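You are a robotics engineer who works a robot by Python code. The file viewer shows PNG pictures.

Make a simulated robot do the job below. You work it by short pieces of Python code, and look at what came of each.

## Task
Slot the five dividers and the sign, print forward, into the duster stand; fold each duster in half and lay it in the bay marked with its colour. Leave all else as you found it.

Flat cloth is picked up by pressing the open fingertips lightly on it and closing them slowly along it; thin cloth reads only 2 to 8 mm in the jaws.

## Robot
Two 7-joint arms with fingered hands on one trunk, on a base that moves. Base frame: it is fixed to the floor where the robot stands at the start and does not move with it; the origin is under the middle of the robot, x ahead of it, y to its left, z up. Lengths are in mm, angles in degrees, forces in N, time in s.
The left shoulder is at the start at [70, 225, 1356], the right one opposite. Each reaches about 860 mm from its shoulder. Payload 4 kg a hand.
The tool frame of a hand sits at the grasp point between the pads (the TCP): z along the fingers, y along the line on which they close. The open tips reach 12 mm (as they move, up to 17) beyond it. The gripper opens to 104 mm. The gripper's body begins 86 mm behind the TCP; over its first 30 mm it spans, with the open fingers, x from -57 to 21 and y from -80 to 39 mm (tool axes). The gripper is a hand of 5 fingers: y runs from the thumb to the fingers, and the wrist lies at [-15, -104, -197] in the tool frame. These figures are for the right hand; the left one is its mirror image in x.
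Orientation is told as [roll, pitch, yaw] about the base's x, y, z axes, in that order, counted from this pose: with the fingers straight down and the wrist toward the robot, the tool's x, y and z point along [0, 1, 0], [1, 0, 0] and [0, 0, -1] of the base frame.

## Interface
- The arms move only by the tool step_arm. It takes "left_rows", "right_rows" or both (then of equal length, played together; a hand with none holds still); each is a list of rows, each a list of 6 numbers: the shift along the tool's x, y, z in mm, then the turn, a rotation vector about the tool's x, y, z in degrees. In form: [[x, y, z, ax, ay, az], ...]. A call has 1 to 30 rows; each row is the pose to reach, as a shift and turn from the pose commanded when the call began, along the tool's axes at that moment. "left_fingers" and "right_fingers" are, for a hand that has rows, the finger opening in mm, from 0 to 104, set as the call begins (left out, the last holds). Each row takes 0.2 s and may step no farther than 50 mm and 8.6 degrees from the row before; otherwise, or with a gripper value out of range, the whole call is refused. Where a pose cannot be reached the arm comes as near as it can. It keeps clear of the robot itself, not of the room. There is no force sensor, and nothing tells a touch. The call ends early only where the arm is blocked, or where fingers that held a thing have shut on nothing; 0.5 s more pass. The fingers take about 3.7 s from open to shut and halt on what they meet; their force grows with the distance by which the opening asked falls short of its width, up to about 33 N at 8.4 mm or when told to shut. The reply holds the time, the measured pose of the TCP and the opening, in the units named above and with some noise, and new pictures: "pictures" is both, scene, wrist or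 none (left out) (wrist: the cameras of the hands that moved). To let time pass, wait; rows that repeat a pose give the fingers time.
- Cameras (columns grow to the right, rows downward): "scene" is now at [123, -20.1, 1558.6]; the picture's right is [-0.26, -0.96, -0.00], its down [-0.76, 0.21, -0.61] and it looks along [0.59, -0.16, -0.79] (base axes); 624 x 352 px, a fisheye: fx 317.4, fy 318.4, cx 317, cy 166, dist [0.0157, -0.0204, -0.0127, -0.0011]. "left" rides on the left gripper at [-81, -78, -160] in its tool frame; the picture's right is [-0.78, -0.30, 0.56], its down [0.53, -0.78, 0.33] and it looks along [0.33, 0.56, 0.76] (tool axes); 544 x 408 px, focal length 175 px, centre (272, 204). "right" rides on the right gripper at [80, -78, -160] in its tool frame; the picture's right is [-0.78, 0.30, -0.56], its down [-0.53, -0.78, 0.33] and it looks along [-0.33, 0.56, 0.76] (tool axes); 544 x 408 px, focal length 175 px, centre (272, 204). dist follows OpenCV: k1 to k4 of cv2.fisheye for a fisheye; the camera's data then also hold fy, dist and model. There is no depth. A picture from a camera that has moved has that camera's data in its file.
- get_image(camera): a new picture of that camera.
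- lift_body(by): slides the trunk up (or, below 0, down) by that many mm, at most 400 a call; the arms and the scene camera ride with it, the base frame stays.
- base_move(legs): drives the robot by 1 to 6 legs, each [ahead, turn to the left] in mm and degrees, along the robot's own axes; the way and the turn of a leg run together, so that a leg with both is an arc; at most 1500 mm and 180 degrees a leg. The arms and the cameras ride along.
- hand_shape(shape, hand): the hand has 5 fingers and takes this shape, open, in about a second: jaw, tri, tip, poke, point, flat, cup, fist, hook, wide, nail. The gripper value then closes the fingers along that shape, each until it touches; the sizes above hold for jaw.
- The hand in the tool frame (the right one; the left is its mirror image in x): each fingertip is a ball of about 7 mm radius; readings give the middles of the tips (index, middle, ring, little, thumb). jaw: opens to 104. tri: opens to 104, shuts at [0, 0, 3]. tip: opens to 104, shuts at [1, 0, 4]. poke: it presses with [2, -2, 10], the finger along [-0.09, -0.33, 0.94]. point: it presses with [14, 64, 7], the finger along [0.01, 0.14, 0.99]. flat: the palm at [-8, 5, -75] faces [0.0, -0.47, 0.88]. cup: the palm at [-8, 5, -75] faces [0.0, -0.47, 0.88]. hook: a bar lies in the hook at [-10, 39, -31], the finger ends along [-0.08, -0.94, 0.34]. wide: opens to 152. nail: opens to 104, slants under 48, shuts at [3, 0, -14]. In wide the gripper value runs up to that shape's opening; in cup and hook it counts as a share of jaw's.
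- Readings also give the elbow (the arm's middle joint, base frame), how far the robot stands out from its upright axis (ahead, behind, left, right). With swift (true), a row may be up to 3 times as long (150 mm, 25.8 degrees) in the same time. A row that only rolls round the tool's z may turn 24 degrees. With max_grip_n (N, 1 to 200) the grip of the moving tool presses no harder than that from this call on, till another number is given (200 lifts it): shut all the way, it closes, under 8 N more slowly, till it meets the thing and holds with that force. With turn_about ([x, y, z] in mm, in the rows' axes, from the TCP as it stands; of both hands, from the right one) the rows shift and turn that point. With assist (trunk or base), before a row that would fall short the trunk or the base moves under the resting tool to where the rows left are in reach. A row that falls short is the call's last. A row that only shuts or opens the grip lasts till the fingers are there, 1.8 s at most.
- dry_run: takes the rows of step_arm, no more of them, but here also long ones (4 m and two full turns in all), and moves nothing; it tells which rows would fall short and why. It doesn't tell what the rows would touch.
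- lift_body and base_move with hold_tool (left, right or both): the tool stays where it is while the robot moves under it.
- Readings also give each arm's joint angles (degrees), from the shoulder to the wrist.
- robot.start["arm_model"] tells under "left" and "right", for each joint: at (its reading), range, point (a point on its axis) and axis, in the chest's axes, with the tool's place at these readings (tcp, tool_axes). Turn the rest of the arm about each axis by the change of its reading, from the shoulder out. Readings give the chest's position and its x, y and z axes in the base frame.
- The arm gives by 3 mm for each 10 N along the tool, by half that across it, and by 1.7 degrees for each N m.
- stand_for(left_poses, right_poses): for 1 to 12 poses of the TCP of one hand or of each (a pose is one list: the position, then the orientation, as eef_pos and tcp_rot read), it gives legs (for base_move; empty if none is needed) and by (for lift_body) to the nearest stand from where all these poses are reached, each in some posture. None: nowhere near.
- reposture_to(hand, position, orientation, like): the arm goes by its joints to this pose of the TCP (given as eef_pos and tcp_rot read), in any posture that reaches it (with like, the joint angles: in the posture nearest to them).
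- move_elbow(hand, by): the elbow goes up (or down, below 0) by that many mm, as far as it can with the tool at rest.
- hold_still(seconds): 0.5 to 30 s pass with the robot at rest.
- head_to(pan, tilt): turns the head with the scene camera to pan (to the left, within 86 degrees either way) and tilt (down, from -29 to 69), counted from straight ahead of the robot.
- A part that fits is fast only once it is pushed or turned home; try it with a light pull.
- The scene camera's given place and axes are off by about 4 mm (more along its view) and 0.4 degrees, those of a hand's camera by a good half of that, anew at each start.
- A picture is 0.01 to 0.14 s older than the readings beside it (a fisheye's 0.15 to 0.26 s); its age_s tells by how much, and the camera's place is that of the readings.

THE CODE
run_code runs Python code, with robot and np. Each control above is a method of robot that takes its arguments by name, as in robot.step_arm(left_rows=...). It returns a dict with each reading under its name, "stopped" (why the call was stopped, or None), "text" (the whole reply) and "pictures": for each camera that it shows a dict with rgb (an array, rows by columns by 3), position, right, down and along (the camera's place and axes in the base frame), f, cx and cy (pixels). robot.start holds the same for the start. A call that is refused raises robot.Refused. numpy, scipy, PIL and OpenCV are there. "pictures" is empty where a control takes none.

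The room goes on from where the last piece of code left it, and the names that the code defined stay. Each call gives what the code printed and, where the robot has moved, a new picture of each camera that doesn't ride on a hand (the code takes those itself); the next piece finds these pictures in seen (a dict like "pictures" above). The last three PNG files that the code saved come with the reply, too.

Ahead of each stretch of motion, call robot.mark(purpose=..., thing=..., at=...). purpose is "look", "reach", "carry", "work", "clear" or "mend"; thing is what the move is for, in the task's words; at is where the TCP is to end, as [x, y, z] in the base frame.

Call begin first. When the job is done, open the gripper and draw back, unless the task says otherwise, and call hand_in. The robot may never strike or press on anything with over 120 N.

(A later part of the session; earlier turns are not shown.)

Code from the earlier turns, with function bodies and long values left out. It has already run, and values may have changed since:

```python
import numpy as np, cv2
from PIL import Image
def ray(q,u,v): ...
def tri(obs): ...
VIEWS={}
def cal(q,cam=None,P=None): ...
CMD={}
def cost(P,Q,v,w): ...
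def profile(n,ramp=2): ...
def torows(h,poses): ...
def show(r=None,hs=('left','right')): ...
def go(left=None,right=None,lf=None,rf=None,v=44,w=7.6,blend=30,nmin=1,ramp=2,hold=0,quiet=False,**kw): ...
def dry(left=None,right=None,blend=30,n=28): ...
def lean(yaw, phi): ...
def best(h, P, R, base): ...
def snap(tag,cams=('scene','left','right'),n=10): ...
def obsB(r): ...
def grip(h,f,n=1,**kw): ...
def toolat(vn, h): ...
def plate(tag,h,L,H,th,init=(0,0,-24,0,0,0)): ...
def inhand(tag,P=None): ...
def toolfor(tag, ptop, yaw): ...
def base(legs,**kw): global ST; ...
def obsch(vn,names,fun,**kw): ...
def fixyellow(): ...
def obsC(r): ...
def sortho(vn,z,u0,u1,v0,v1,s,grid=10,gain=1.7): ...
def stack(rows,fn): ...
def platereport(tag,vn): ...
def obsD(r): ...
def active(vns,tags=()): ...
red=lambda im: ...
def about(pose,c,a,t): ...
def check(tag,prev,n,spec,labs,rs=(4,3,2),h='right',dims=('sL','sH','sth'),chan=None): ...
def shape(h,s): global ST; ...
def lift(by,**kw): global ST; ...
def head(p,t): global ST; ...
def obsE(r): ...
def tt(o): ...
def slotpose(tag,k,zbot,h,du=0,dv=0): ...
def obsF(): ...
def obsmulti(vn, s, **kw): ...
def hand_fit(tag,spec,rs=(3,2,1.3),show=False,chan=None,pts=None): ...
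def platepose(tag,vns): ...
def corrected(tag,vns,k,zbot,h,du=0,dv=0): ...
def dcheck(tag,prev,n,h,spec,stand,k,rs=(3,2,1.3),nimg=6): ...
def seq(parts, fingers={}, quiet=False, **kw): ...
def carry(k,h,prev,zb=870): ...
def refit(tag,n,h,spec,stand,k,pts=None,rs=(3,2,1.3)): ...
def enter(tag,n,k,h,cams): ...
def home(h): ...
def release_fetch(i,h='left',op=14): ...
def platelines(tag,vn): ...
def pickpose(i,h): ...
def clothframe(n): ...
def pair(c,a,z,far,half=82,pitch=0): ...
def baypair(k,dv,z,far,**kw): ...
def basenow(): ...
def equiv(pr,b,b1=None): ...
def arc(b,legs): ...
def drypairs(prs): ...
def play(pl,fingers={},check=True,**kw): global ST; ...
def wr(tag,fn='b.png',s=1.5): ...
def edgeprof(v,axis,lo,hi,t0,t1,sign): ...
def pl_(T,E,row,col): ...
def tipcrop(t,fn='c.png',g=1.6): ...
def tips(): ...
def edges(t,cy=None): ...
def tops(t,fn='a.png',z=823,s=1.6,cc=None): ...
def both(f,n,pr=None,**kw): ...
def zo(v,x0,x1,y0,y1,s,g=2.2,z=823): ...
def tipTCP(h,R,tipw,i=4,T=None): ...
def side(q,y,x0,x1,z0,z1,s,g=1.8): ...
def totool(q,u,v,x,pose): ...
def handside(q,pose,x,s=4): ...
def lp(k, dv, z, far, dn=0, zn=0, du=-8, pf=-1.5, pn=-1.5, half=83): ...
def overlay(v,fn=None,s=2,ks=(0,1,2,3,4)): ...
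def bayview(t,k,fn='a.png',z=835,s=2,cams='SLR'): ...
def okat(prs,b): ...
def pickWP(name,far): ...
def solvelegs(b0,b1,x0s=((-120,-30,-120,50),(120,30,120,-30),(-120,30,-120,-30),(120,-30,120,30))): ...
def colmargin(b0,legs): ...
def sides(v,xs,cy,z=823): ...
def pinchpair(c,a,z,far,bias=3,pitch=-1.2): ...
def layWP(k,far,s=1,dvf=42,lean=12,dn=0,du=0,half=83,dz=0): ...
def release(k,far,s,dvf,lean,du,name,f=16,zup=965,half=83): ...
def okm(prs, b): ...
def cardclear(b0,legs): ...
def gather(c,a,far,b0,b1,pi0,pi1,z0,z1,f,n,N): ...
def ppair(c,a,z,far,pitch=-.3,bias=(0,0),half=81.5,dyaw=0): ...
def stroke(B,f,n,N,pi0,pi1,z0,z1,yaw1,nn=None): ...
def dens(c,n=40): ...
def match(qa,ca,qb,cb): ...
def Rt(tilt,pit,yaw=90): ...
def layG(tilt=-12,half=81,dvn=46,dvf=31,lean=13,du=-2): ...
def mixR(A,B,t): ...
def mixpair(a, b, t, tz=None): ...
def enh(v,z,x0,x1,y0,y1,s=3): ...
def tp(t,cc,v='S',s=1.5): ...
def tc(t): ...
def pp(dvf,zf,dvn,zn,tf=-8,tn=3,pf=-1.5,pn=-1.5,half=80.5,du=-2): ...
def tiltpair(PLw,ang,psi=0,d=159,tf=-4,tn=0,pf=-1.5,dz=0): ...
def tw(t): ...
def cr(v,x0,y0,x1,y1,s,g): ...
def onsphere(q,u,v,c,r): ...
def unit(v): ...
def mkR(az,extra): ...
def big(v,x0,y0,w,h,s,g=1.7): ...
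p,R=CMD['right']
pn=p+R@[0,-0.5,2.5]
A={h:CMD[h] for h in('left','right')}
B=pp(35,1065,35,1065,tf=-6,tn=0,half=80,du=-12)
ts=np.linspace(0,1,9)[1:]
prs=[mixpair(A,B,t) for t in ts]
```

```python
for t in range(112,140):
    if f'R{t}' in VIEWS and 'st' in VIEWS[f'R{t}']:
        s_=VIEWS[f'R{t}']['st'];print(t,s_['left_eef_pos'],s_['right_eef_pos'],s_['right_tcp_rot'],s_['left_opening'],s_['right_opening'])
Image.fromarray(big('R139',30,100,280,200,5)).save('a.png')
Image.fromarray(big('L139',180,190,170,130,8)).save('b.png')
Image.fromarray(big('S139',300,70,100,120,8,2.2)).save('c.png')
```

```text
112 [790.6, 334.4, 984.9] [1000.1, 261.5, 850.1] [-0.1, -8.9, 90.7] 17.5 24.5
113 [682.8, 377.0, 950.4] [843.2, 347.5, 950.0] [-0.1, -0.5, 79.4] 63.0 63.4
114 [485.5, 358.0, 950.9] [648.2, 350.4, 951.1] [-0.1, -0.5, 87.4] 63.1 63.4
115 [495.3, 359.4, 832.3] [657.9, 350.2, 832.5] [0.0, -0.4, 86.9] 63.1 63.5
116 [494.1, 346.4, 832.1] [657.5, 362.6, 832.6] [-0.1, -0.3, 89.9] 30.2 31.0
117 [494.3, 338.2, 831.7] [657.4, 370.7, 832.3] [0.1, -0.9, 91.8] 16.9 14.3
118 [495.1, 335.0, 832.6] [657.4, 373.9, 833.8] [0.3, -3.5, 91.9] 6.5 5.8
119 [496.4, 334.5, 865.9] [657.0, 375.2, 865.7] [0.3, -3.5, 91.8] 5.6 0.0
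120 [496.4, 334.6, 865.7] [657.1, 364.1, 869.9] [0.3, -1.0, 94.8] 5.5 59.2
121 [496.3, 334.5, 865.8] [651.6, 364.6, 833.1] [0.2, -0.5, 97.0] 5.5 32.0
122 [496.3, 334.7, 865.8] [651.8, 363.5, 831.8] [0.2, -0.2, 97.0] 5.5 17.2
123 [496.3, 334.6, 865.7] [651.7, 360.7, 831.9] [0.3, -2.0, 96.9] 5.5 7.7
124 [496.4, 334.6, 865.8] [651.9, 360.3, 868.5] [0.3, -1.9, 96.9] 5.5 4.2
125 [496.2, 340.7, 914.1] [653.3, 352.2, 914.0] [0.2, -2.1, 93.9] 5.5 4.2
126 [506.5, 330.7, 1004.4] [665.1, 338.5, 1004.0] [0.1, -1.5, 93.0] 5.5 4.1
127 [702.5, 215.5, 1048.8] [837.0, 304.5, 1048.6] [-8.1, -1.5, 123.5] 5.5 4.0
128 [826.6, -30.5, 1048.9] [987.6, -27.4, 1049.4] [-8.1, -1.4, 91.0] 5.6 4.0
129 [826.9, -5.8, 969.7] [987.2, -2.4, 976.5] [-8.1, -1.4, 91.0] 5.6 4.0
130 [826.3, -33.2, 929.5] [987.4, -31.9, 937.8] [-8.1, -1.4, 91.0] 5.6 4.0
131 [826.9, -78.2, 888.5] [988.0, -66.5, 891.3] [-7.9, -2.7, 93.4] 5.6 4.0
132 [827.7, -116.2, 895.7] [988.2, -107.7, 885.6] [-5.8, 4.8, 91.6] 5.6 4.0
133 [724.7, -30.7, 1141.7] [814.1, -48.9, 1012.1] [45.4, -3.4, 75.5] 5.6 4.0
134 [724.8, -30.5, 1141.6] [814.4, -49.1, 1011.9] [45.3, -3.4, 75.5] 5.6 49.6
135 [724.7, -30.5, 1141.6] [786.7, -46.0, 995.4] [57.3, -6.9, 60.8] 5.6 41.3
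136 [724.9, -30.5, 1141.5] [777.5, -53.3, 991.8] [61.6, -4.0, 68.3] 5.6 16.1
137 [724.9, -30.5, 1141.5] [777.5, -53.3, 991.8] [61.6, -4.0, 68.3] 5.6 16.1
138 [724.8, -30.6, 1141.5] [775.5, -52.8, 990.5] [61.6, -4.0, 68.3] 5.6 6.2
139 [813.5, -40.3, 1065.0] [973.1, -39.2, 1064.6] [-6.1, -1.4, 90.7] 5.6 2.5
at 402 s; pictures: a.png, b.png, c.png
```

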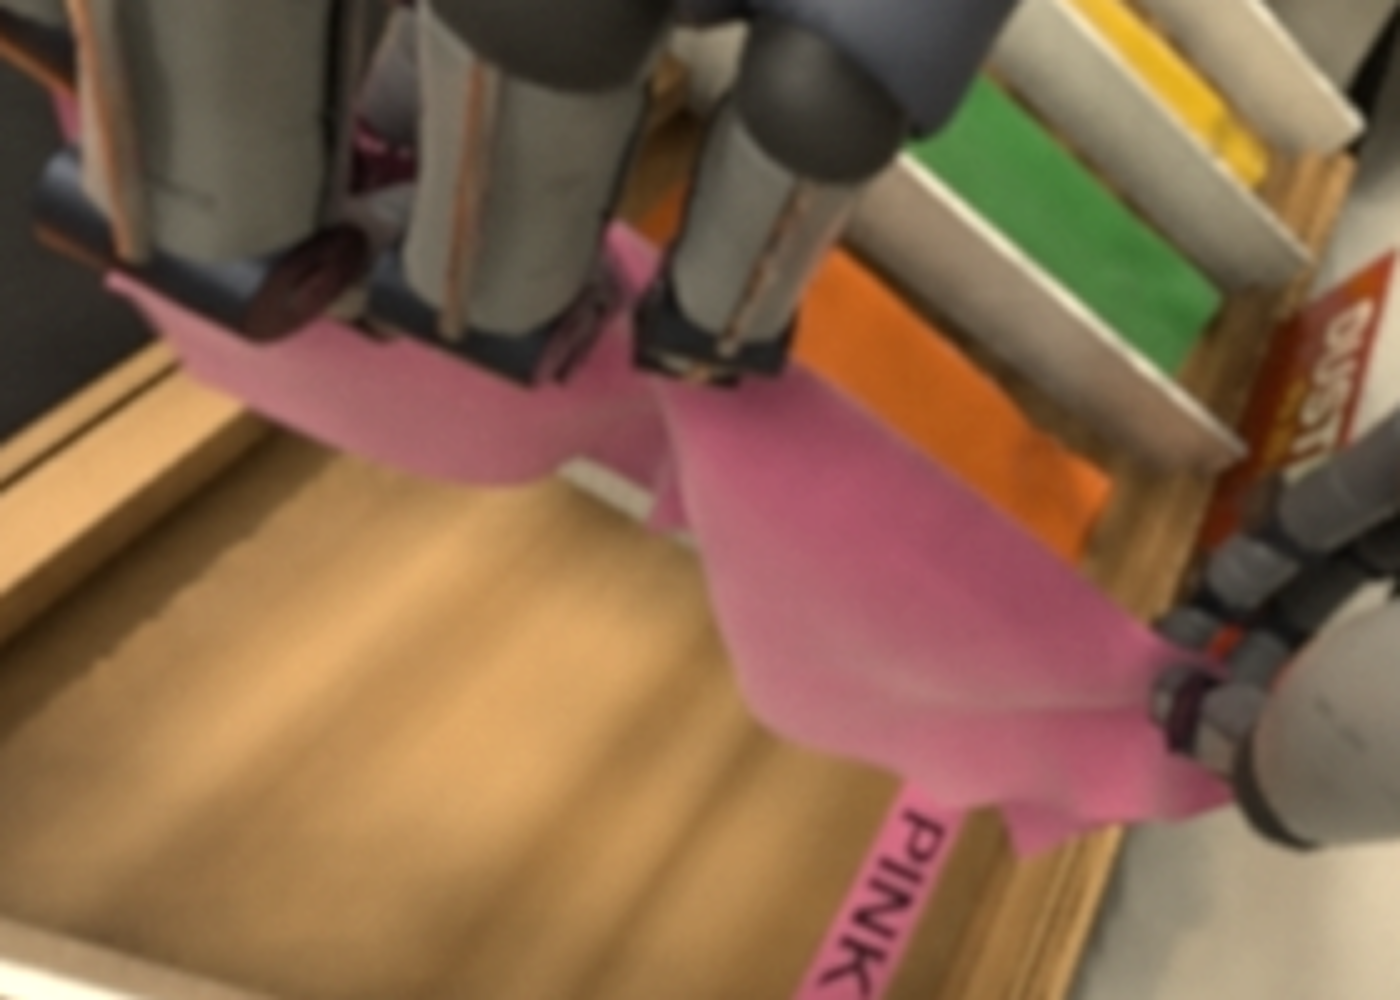

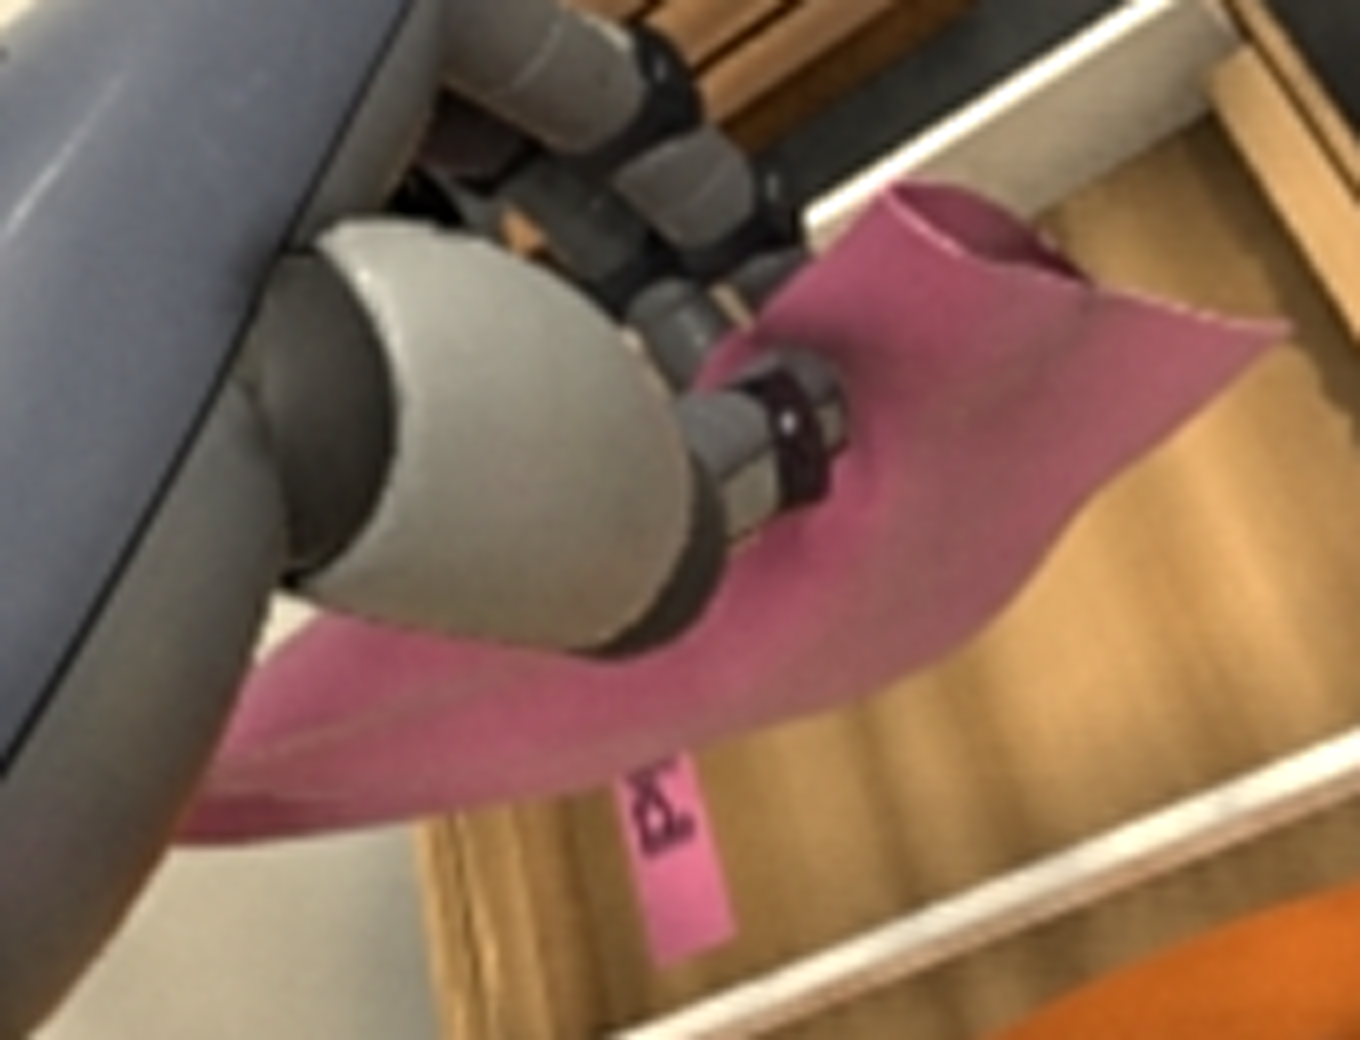

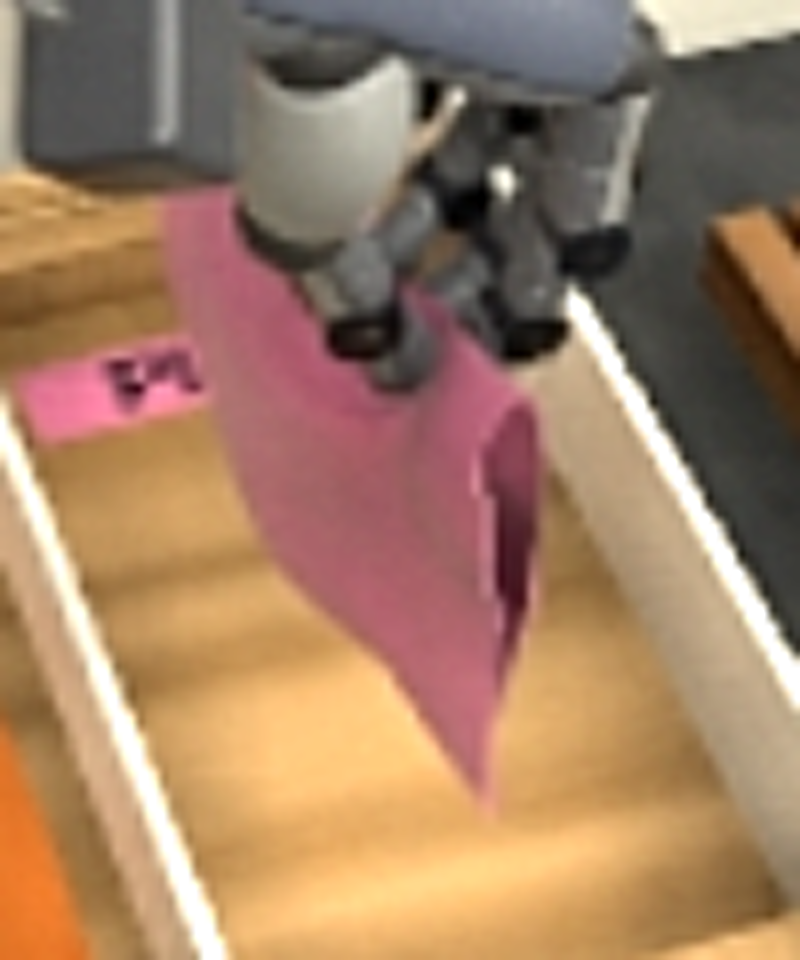

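```python
Image.fromarray(np.vstack([big('R128',30,120,280,170,5),big('R139',30,120,280,170,5)])).save('a.png')
Image.fromarray(np.hstack([big('L128',180,190,170,130,5),big('L139',180,190,170,130,5)])).save('b.png')
def onplane_y(q,u,v,y):
    d=ray(q,u,v);t=(y-q['position'][1])/d[1];return (q['position']+t*d).round(0)
qR=cal(VIEWS['R139']);qL=cal(VIEWS['L139']);qS=cal(VIEWS['S139'])
print(qR['position'],qL['position'],qS['position'])
for nm,(u,v) in dict(farc=(30+1022/5,100+858/5),lobe=(30+765/5,100+725/5),small=(30+655/5,100+527/5),nearc=(30+105/5,100+280/5),n2=(30+190/5,100+378/5),b=(30+500/5,100+485/5),k=(30+995/5,100+810/5)).items():
    print(nm,[onplane_y(qR,u,v,y).tolist() for y in(-70,-55,-40,-25,-10)])
print('near corner left layer',tri([(qL,180+1290/8,190+327/8),(qS,300+487/8,70+815/8)]))
print('near crest',tri([(qL,180+888/8,190+187/8),(qS,300+525/8,70+402/8)]))
```

```text
[ 876.36097125 -121.08708887 1214.27223705] [ 733.78975714   38.99014038 1222.59146694] [ 503.45283119  117.43062749 1443.25444366]
farc [[988.0, -70.0, 990.0], [1021.0, -55.0, 924.0], [1053.0, -40.0, 858.0], [1086.0, -25.0, 792.0], [1119.0, -10.0, 726.0]]
lobe [[913.0, -70.0, 989.0], [924.0, -55.0, 923.0], [935.0, -40.0, 857.0], [946.0, -25.0, 791.0], [957.0, -10.0, 724.0]]
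small [[871.0, -70.0, 1067.0], [870.0, -55.0, 1023.0], [868.0, -40.0, 980.0], [867.0, -25.0, 937.0], [865.0, -10.0, 894.0]]
nearc [[798.0, -70.0, 1040.0], [775.0, -55.0, 989.0], [752.0, -40.0, 938.0], [729.0, -25.0, 887.0], [706.0, -10.0, 836.0]]
n2 [[804.0, -70.0, 1017.0], [783.0, -55.0, 959.0], [762.0, -40.0, 901.0], [741.0, -25.0, 843.0], [720.0, -10.0, 785.0]]
b [[850.0, -70.0, 1047.0], [842.0, -55.0, 998.0], [835.0, -40.0, 949.0], [827.0, -25.0, 901.0], [819.0, -10.0, 852.0]]
k [[962.0, -70.0, 1019.0], [988.0, -55.0, 961.0], [1013.0, -40.0, 904.0], [1038.0, -25.0, 846.0], [1063.0, -10.0, 789.0]]
near corner left layer (array([762.3, -48.3, 958.3]), [[0.3, 0.4], [0.3, -0.2]])
near crest (array([ 785. ,  -51.5, 1072.8]), [[-0.2, -0.2], [-0.1, 0.2]])
at 402 s; pictures: a.png, b.png
```

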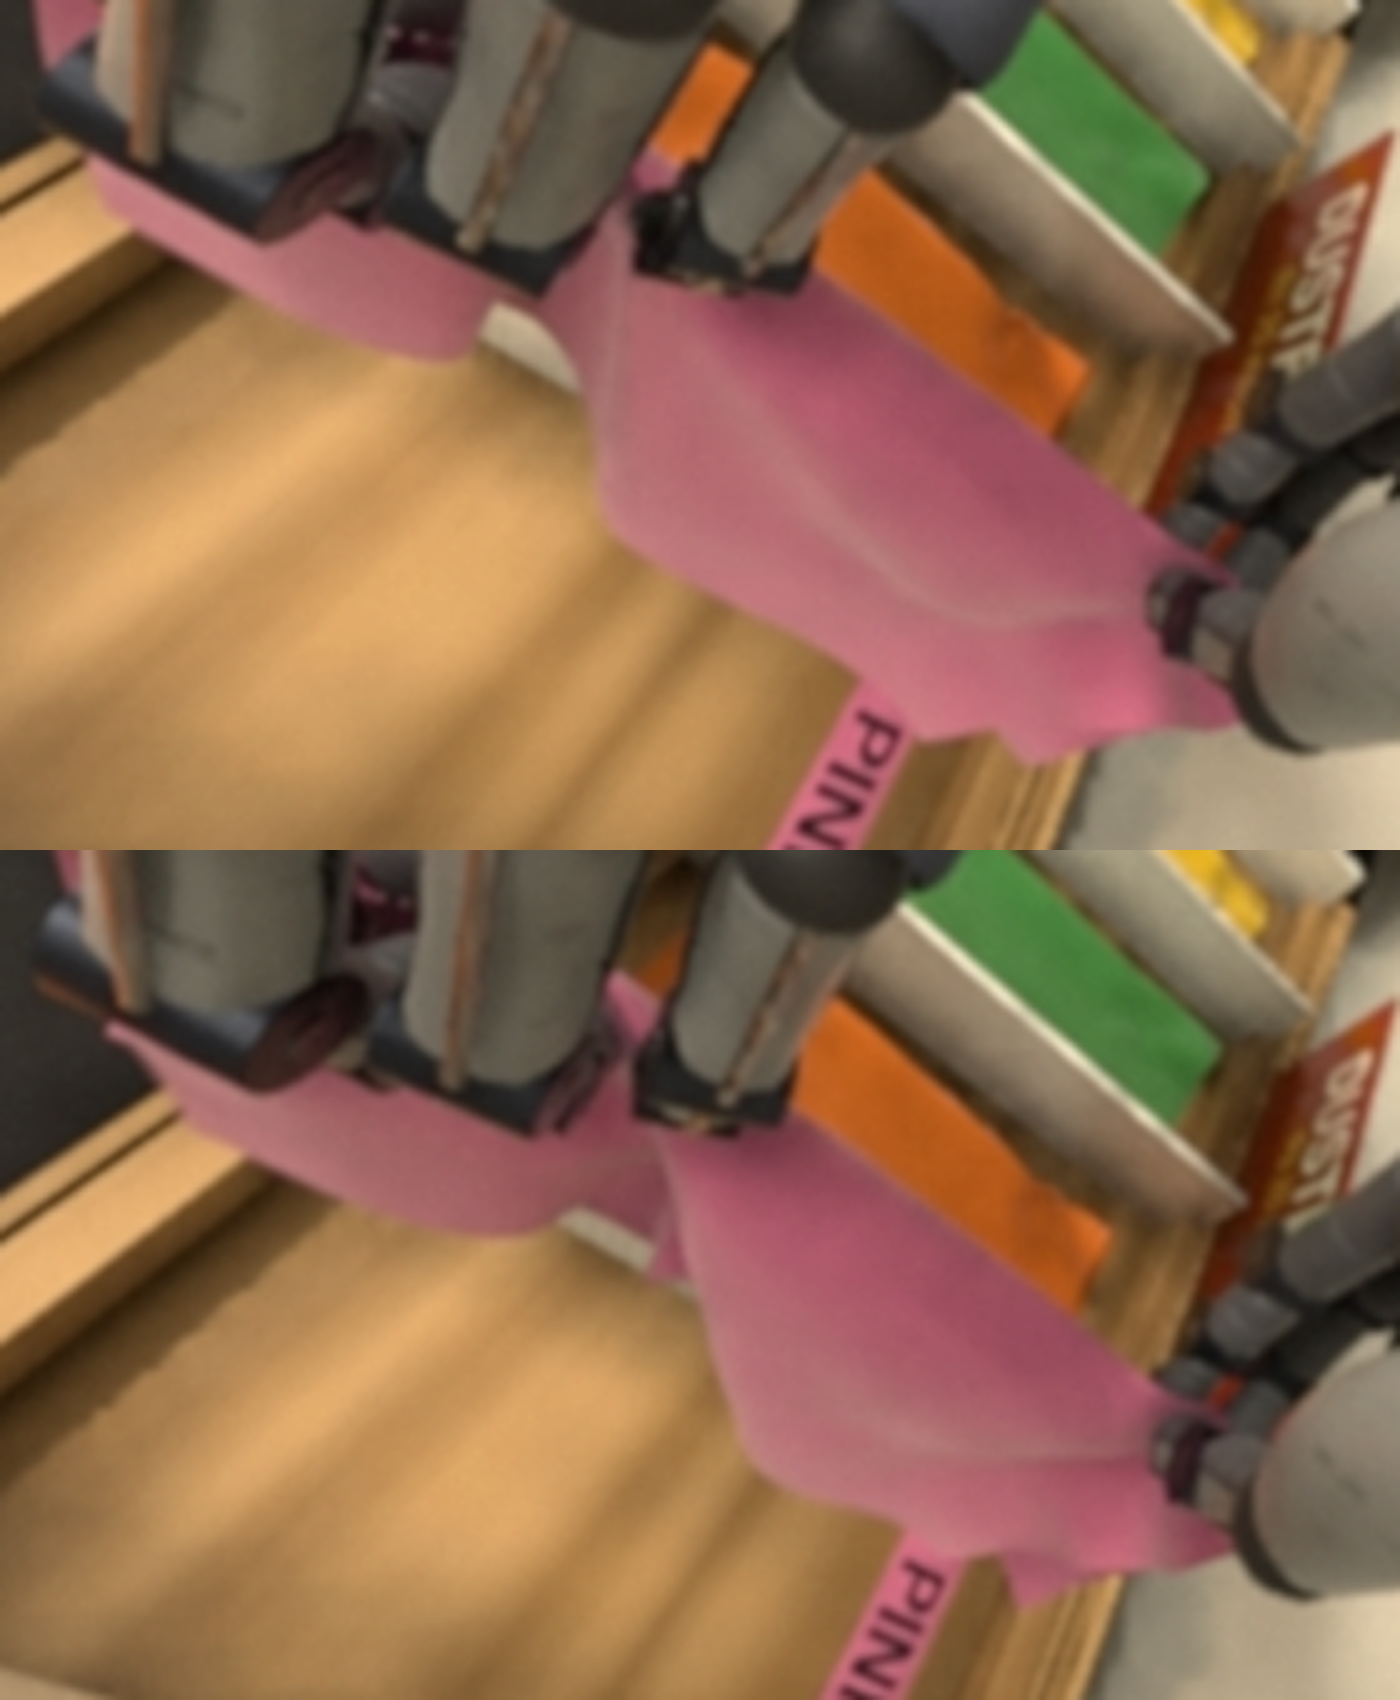

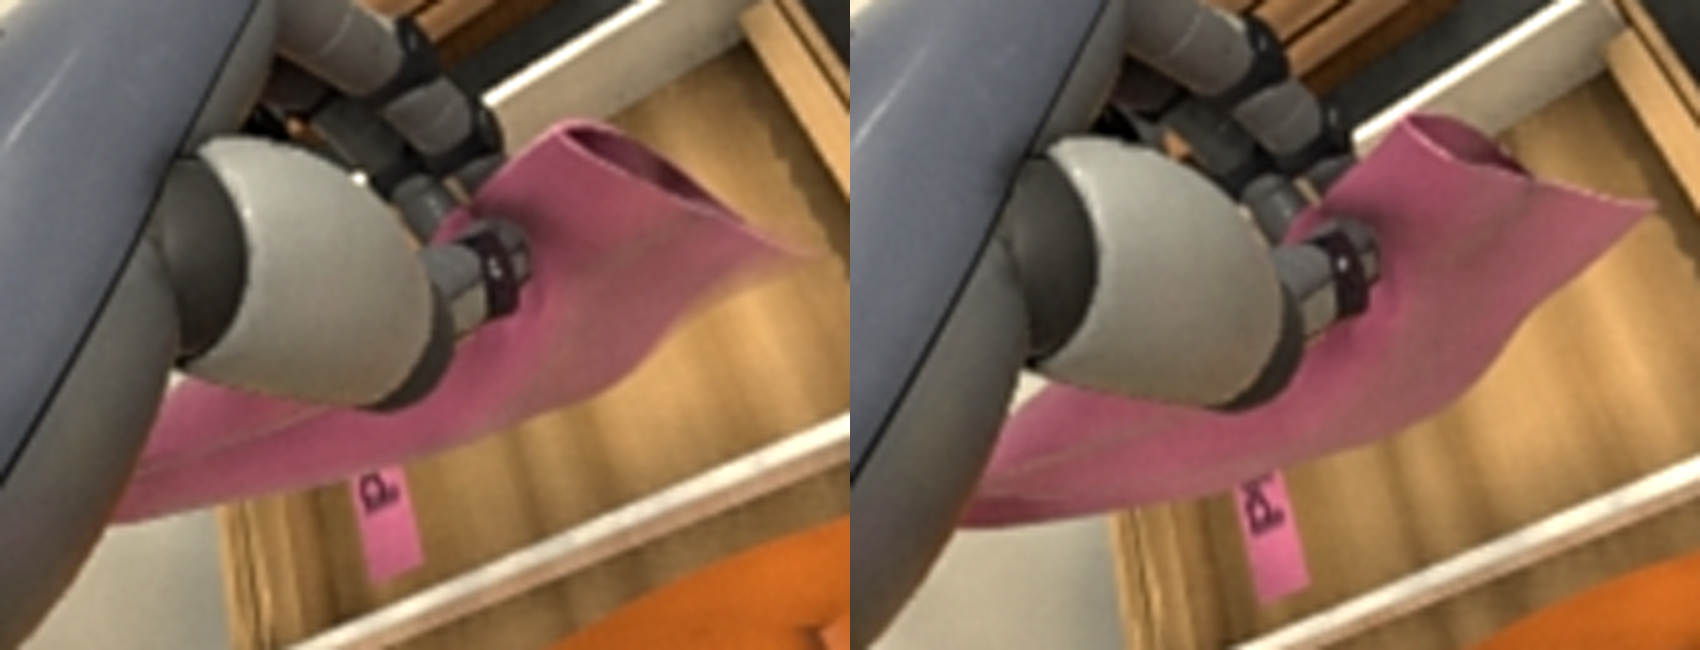

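```python
def b2(v,x0,y0,w,h,s,g=1.7): return big(v,x0,y0,w,h,s,g)
Image.fromarray(np.vstack([np.hstack([b2('R%d'%t,40,90,290,220,3),b2('L%d'%t,170,170,165,165,4)]) for t in(134,135)])).save('a.png')
Image.fromarray(np.vstack([np.hstack([b2('R%d'%t,30,110,290,220,2),b2('L%d'%t,160,160,220,220,2),b2('S%d'%t,290,80,140,110,4)]) for t in(129,130,131,132)])).save('b.png')
Image.fromarray(np.vstack([np.hstack([b2('R%d'%t,30,110,290,220,2),b2('L%d'%t,160,160,220,220,2),cv2.resize(b2('S%d'%t,0,0,624,352,1),(780,440))]) for t in(125,126,127)])).save('c.png')
```

```text
at 402 s; pictures: a.png, b.png, c.png
```

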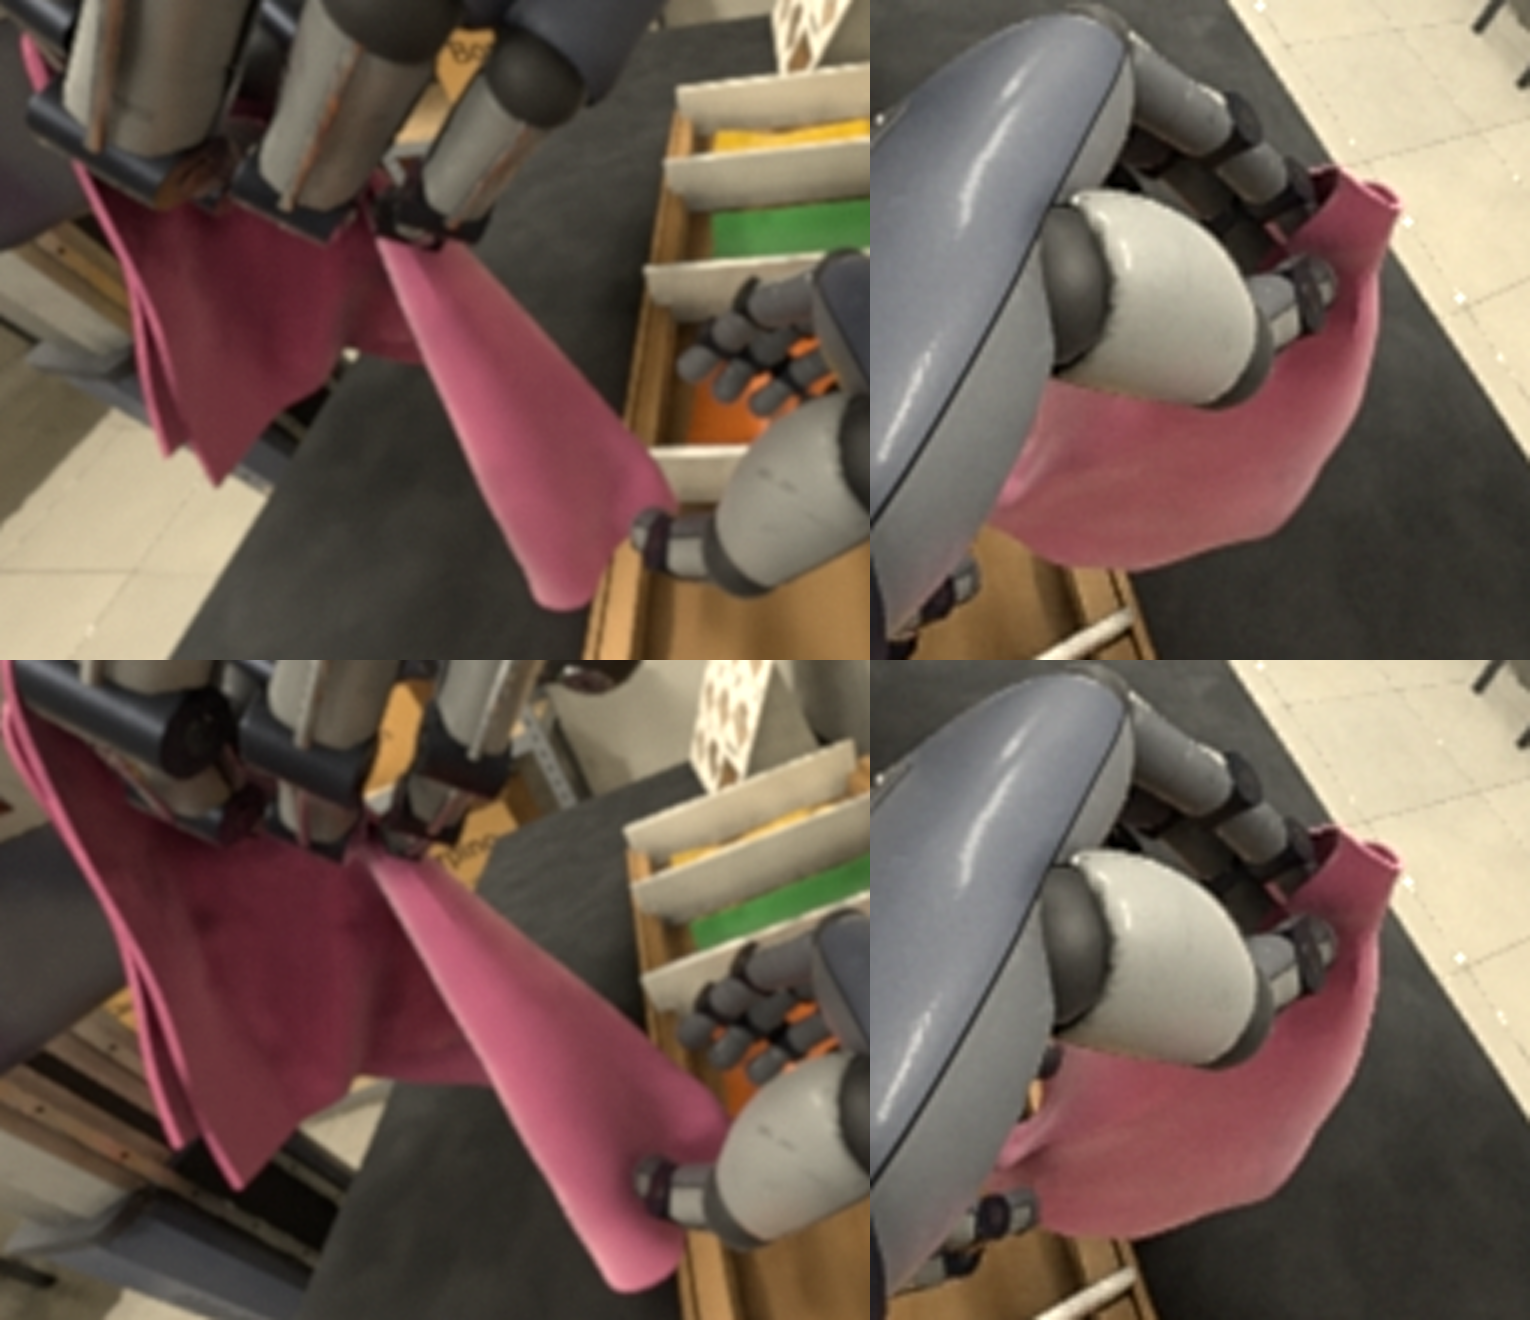

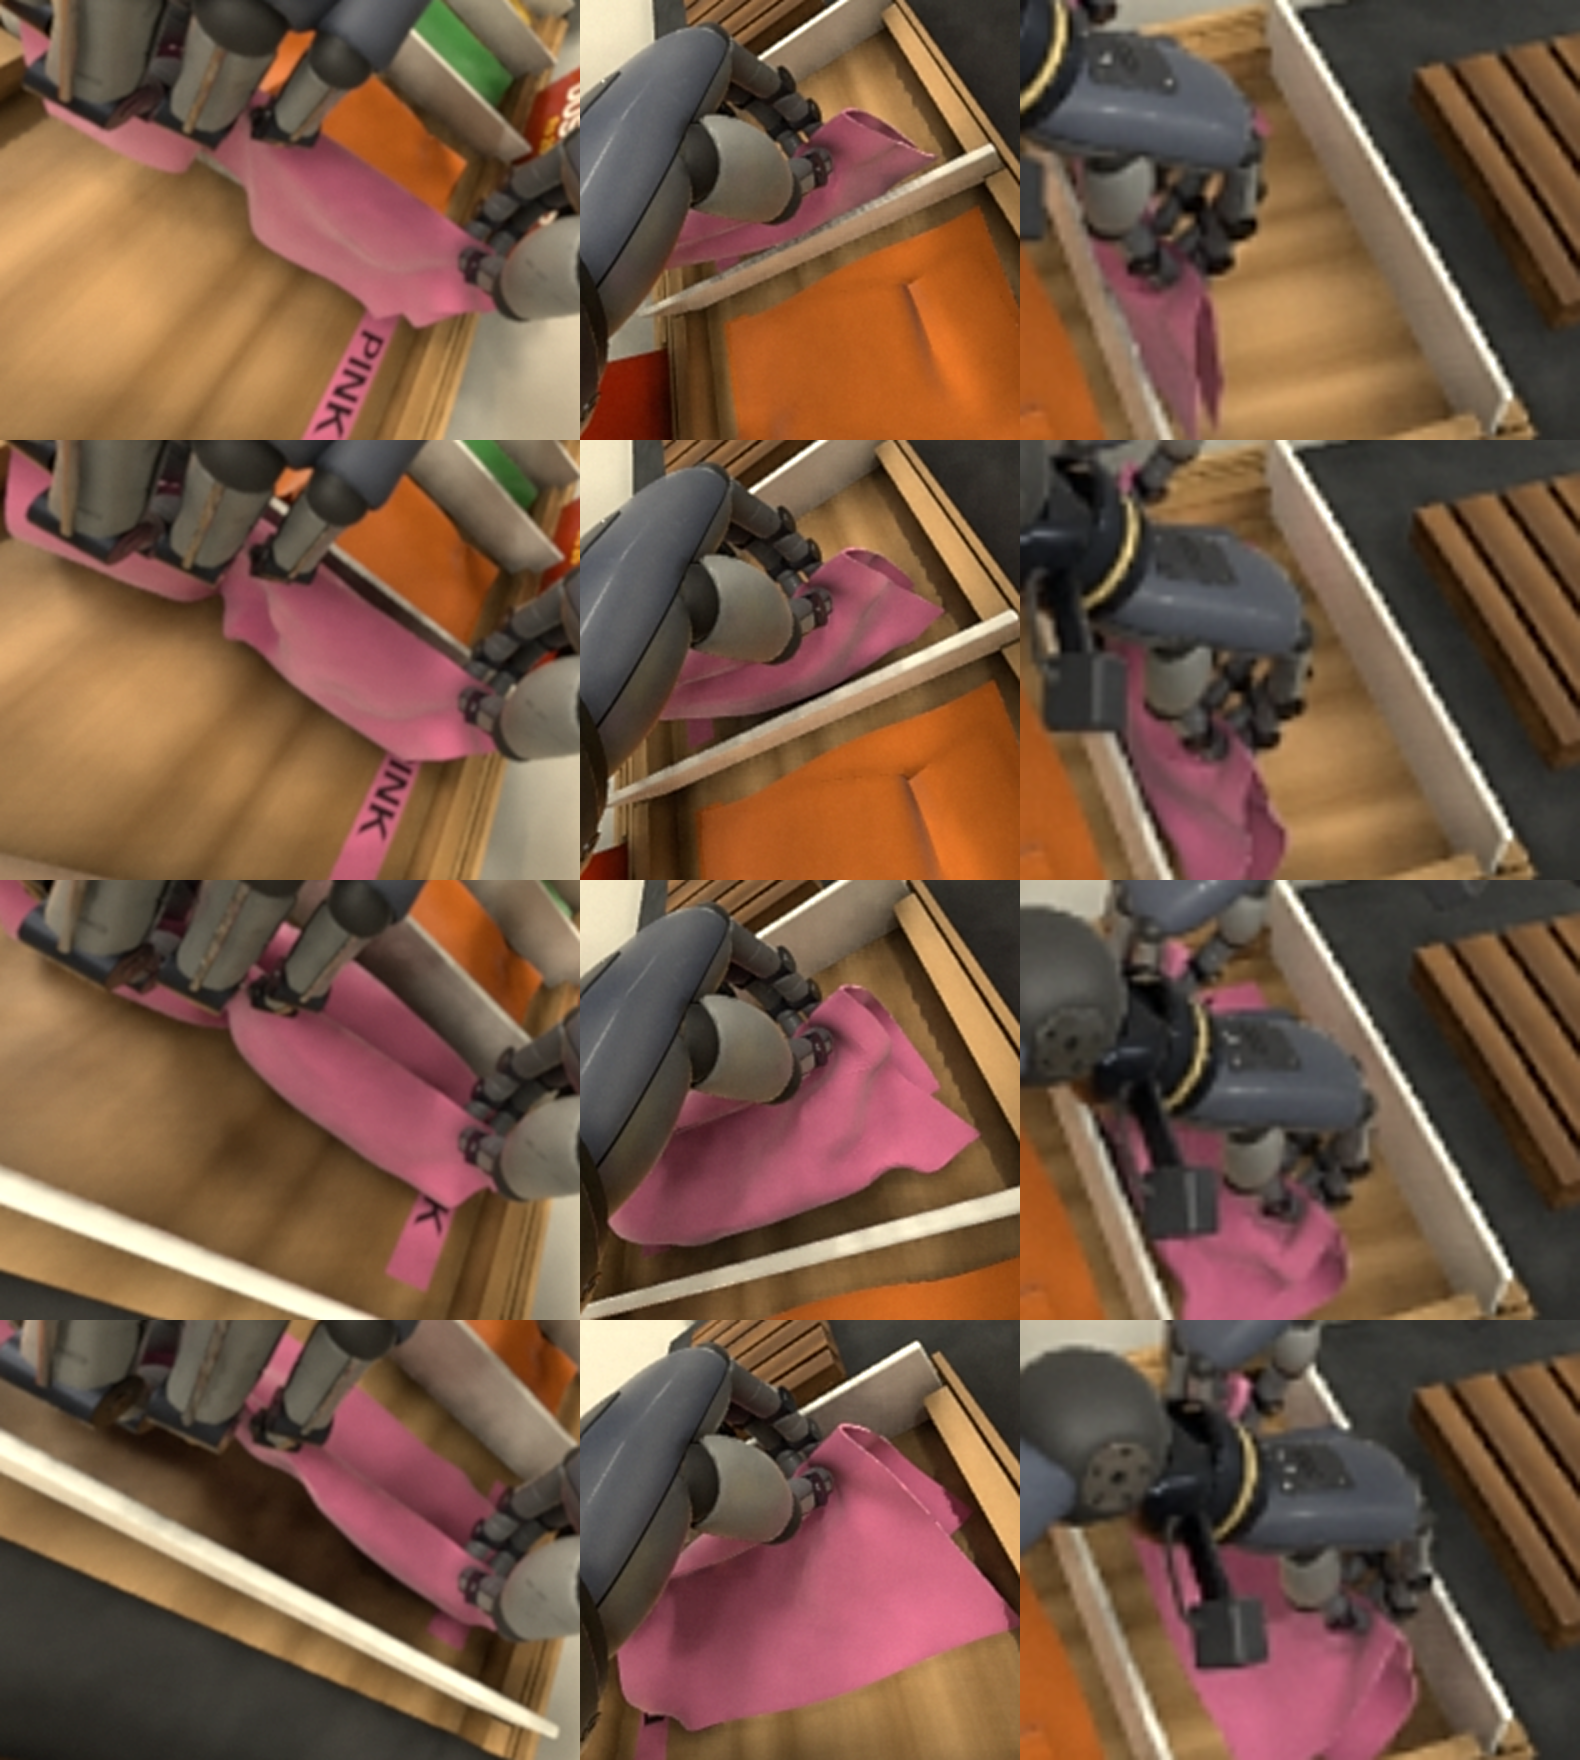

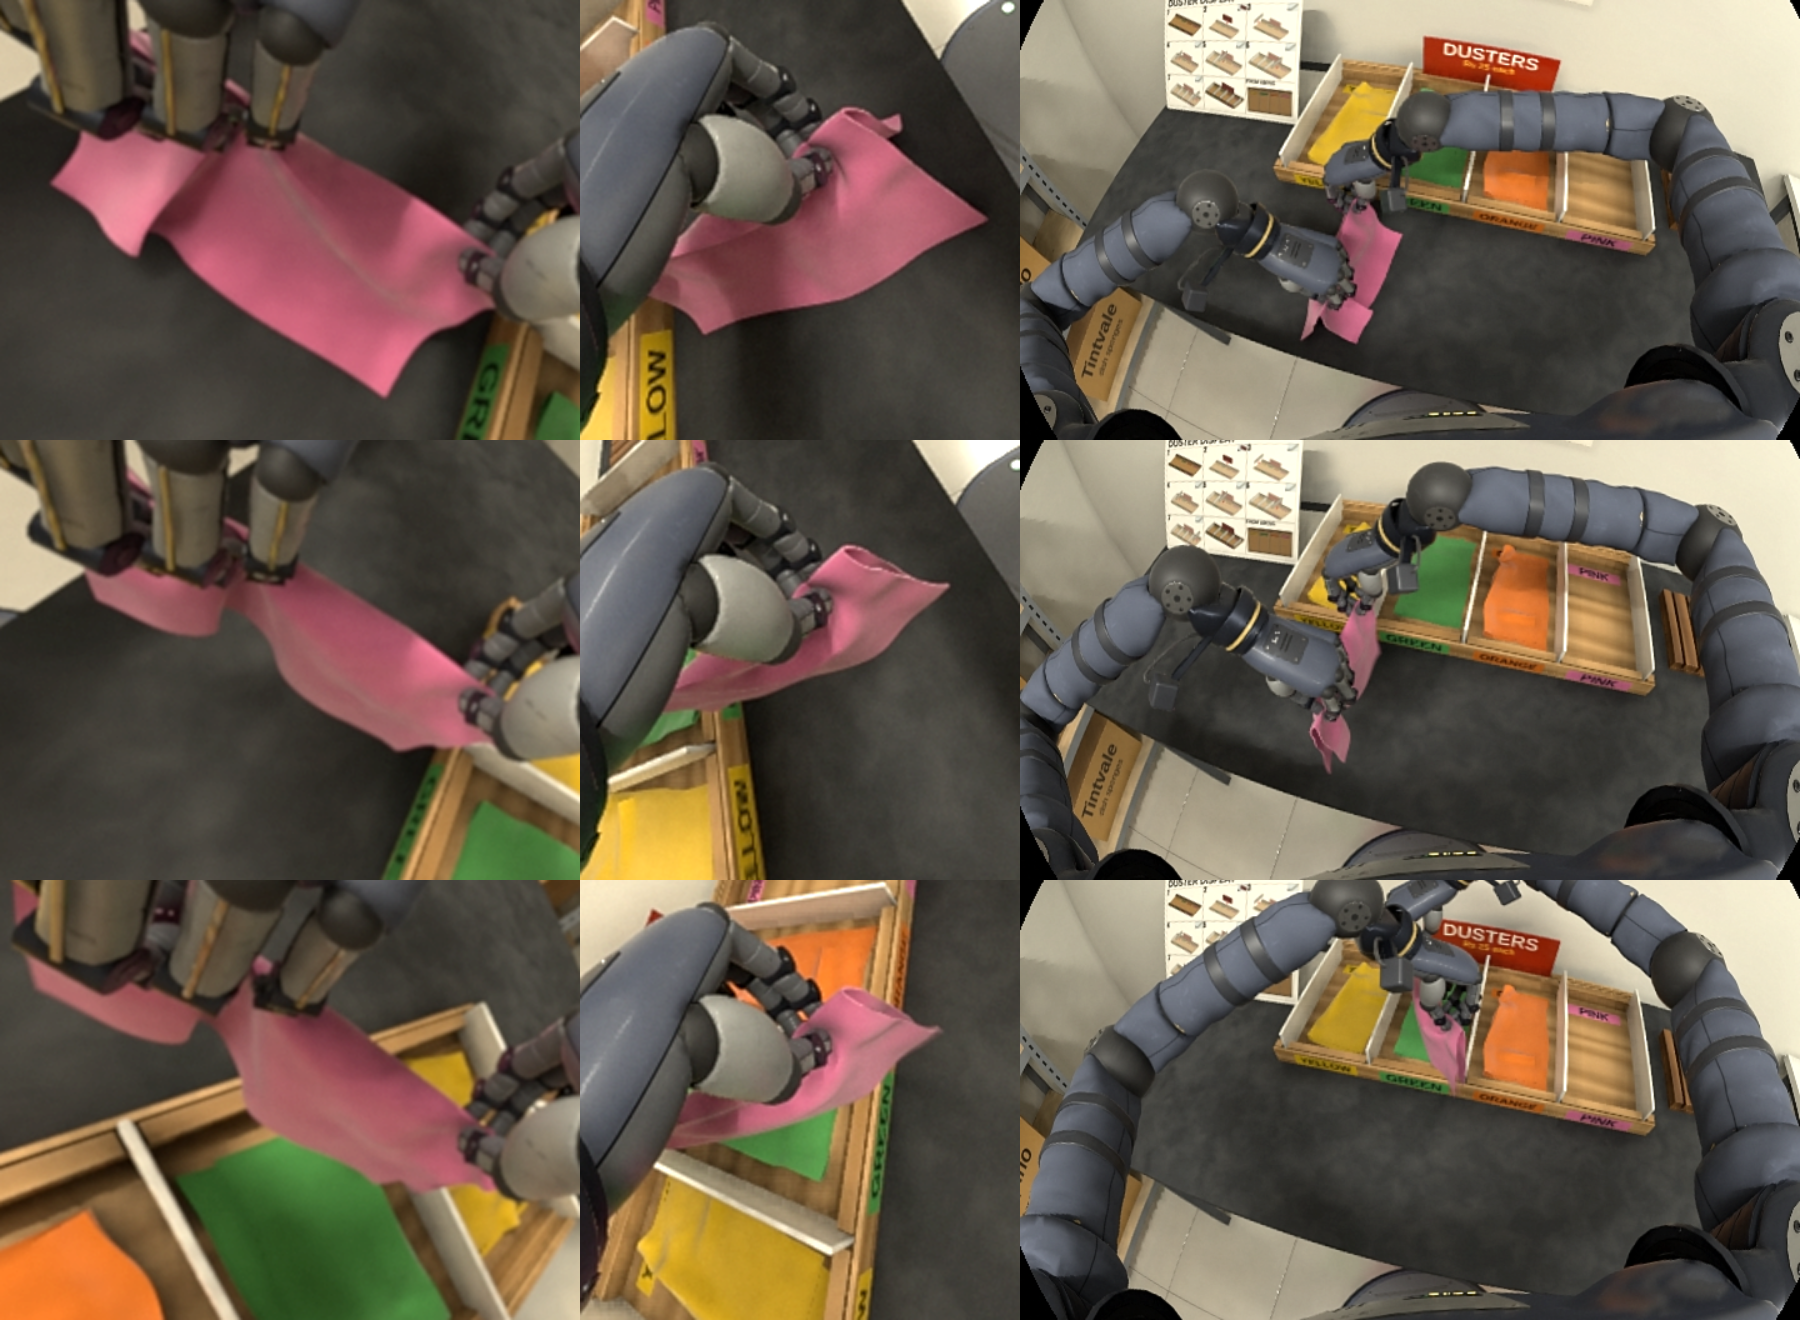

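```python
import os, time
print(os.cpu_count())
for h in('left','right'):
    print(h,[j['range'] for j in robot.start['arm_model'][h]['joints']] if 'joints' in robot.start['arm_model'][h] else robot.start['arm_model'][h].keys())
Image.fromarray(np.hstack([big('S133',310,80,130,150,5),big('S134',310,80,130,150,5)])).save('a.png')
Image.fromarray(big('R134',150,150,180,160,8)).save('b.png')
Image.fromarray(big('L134',180,200,160,130,8)).save('c.png')
```

```text
2
left dict_keys(['at', 'range', 'point', 'axis', 'slides', 'tcp', 'tool_axes'])
right dict_keys(['at', 'range', 'point', 'axis', 'slides', 'tcp', 'tool_axes'])
at 402 s; pictures: a.png, b.png, c.png
```

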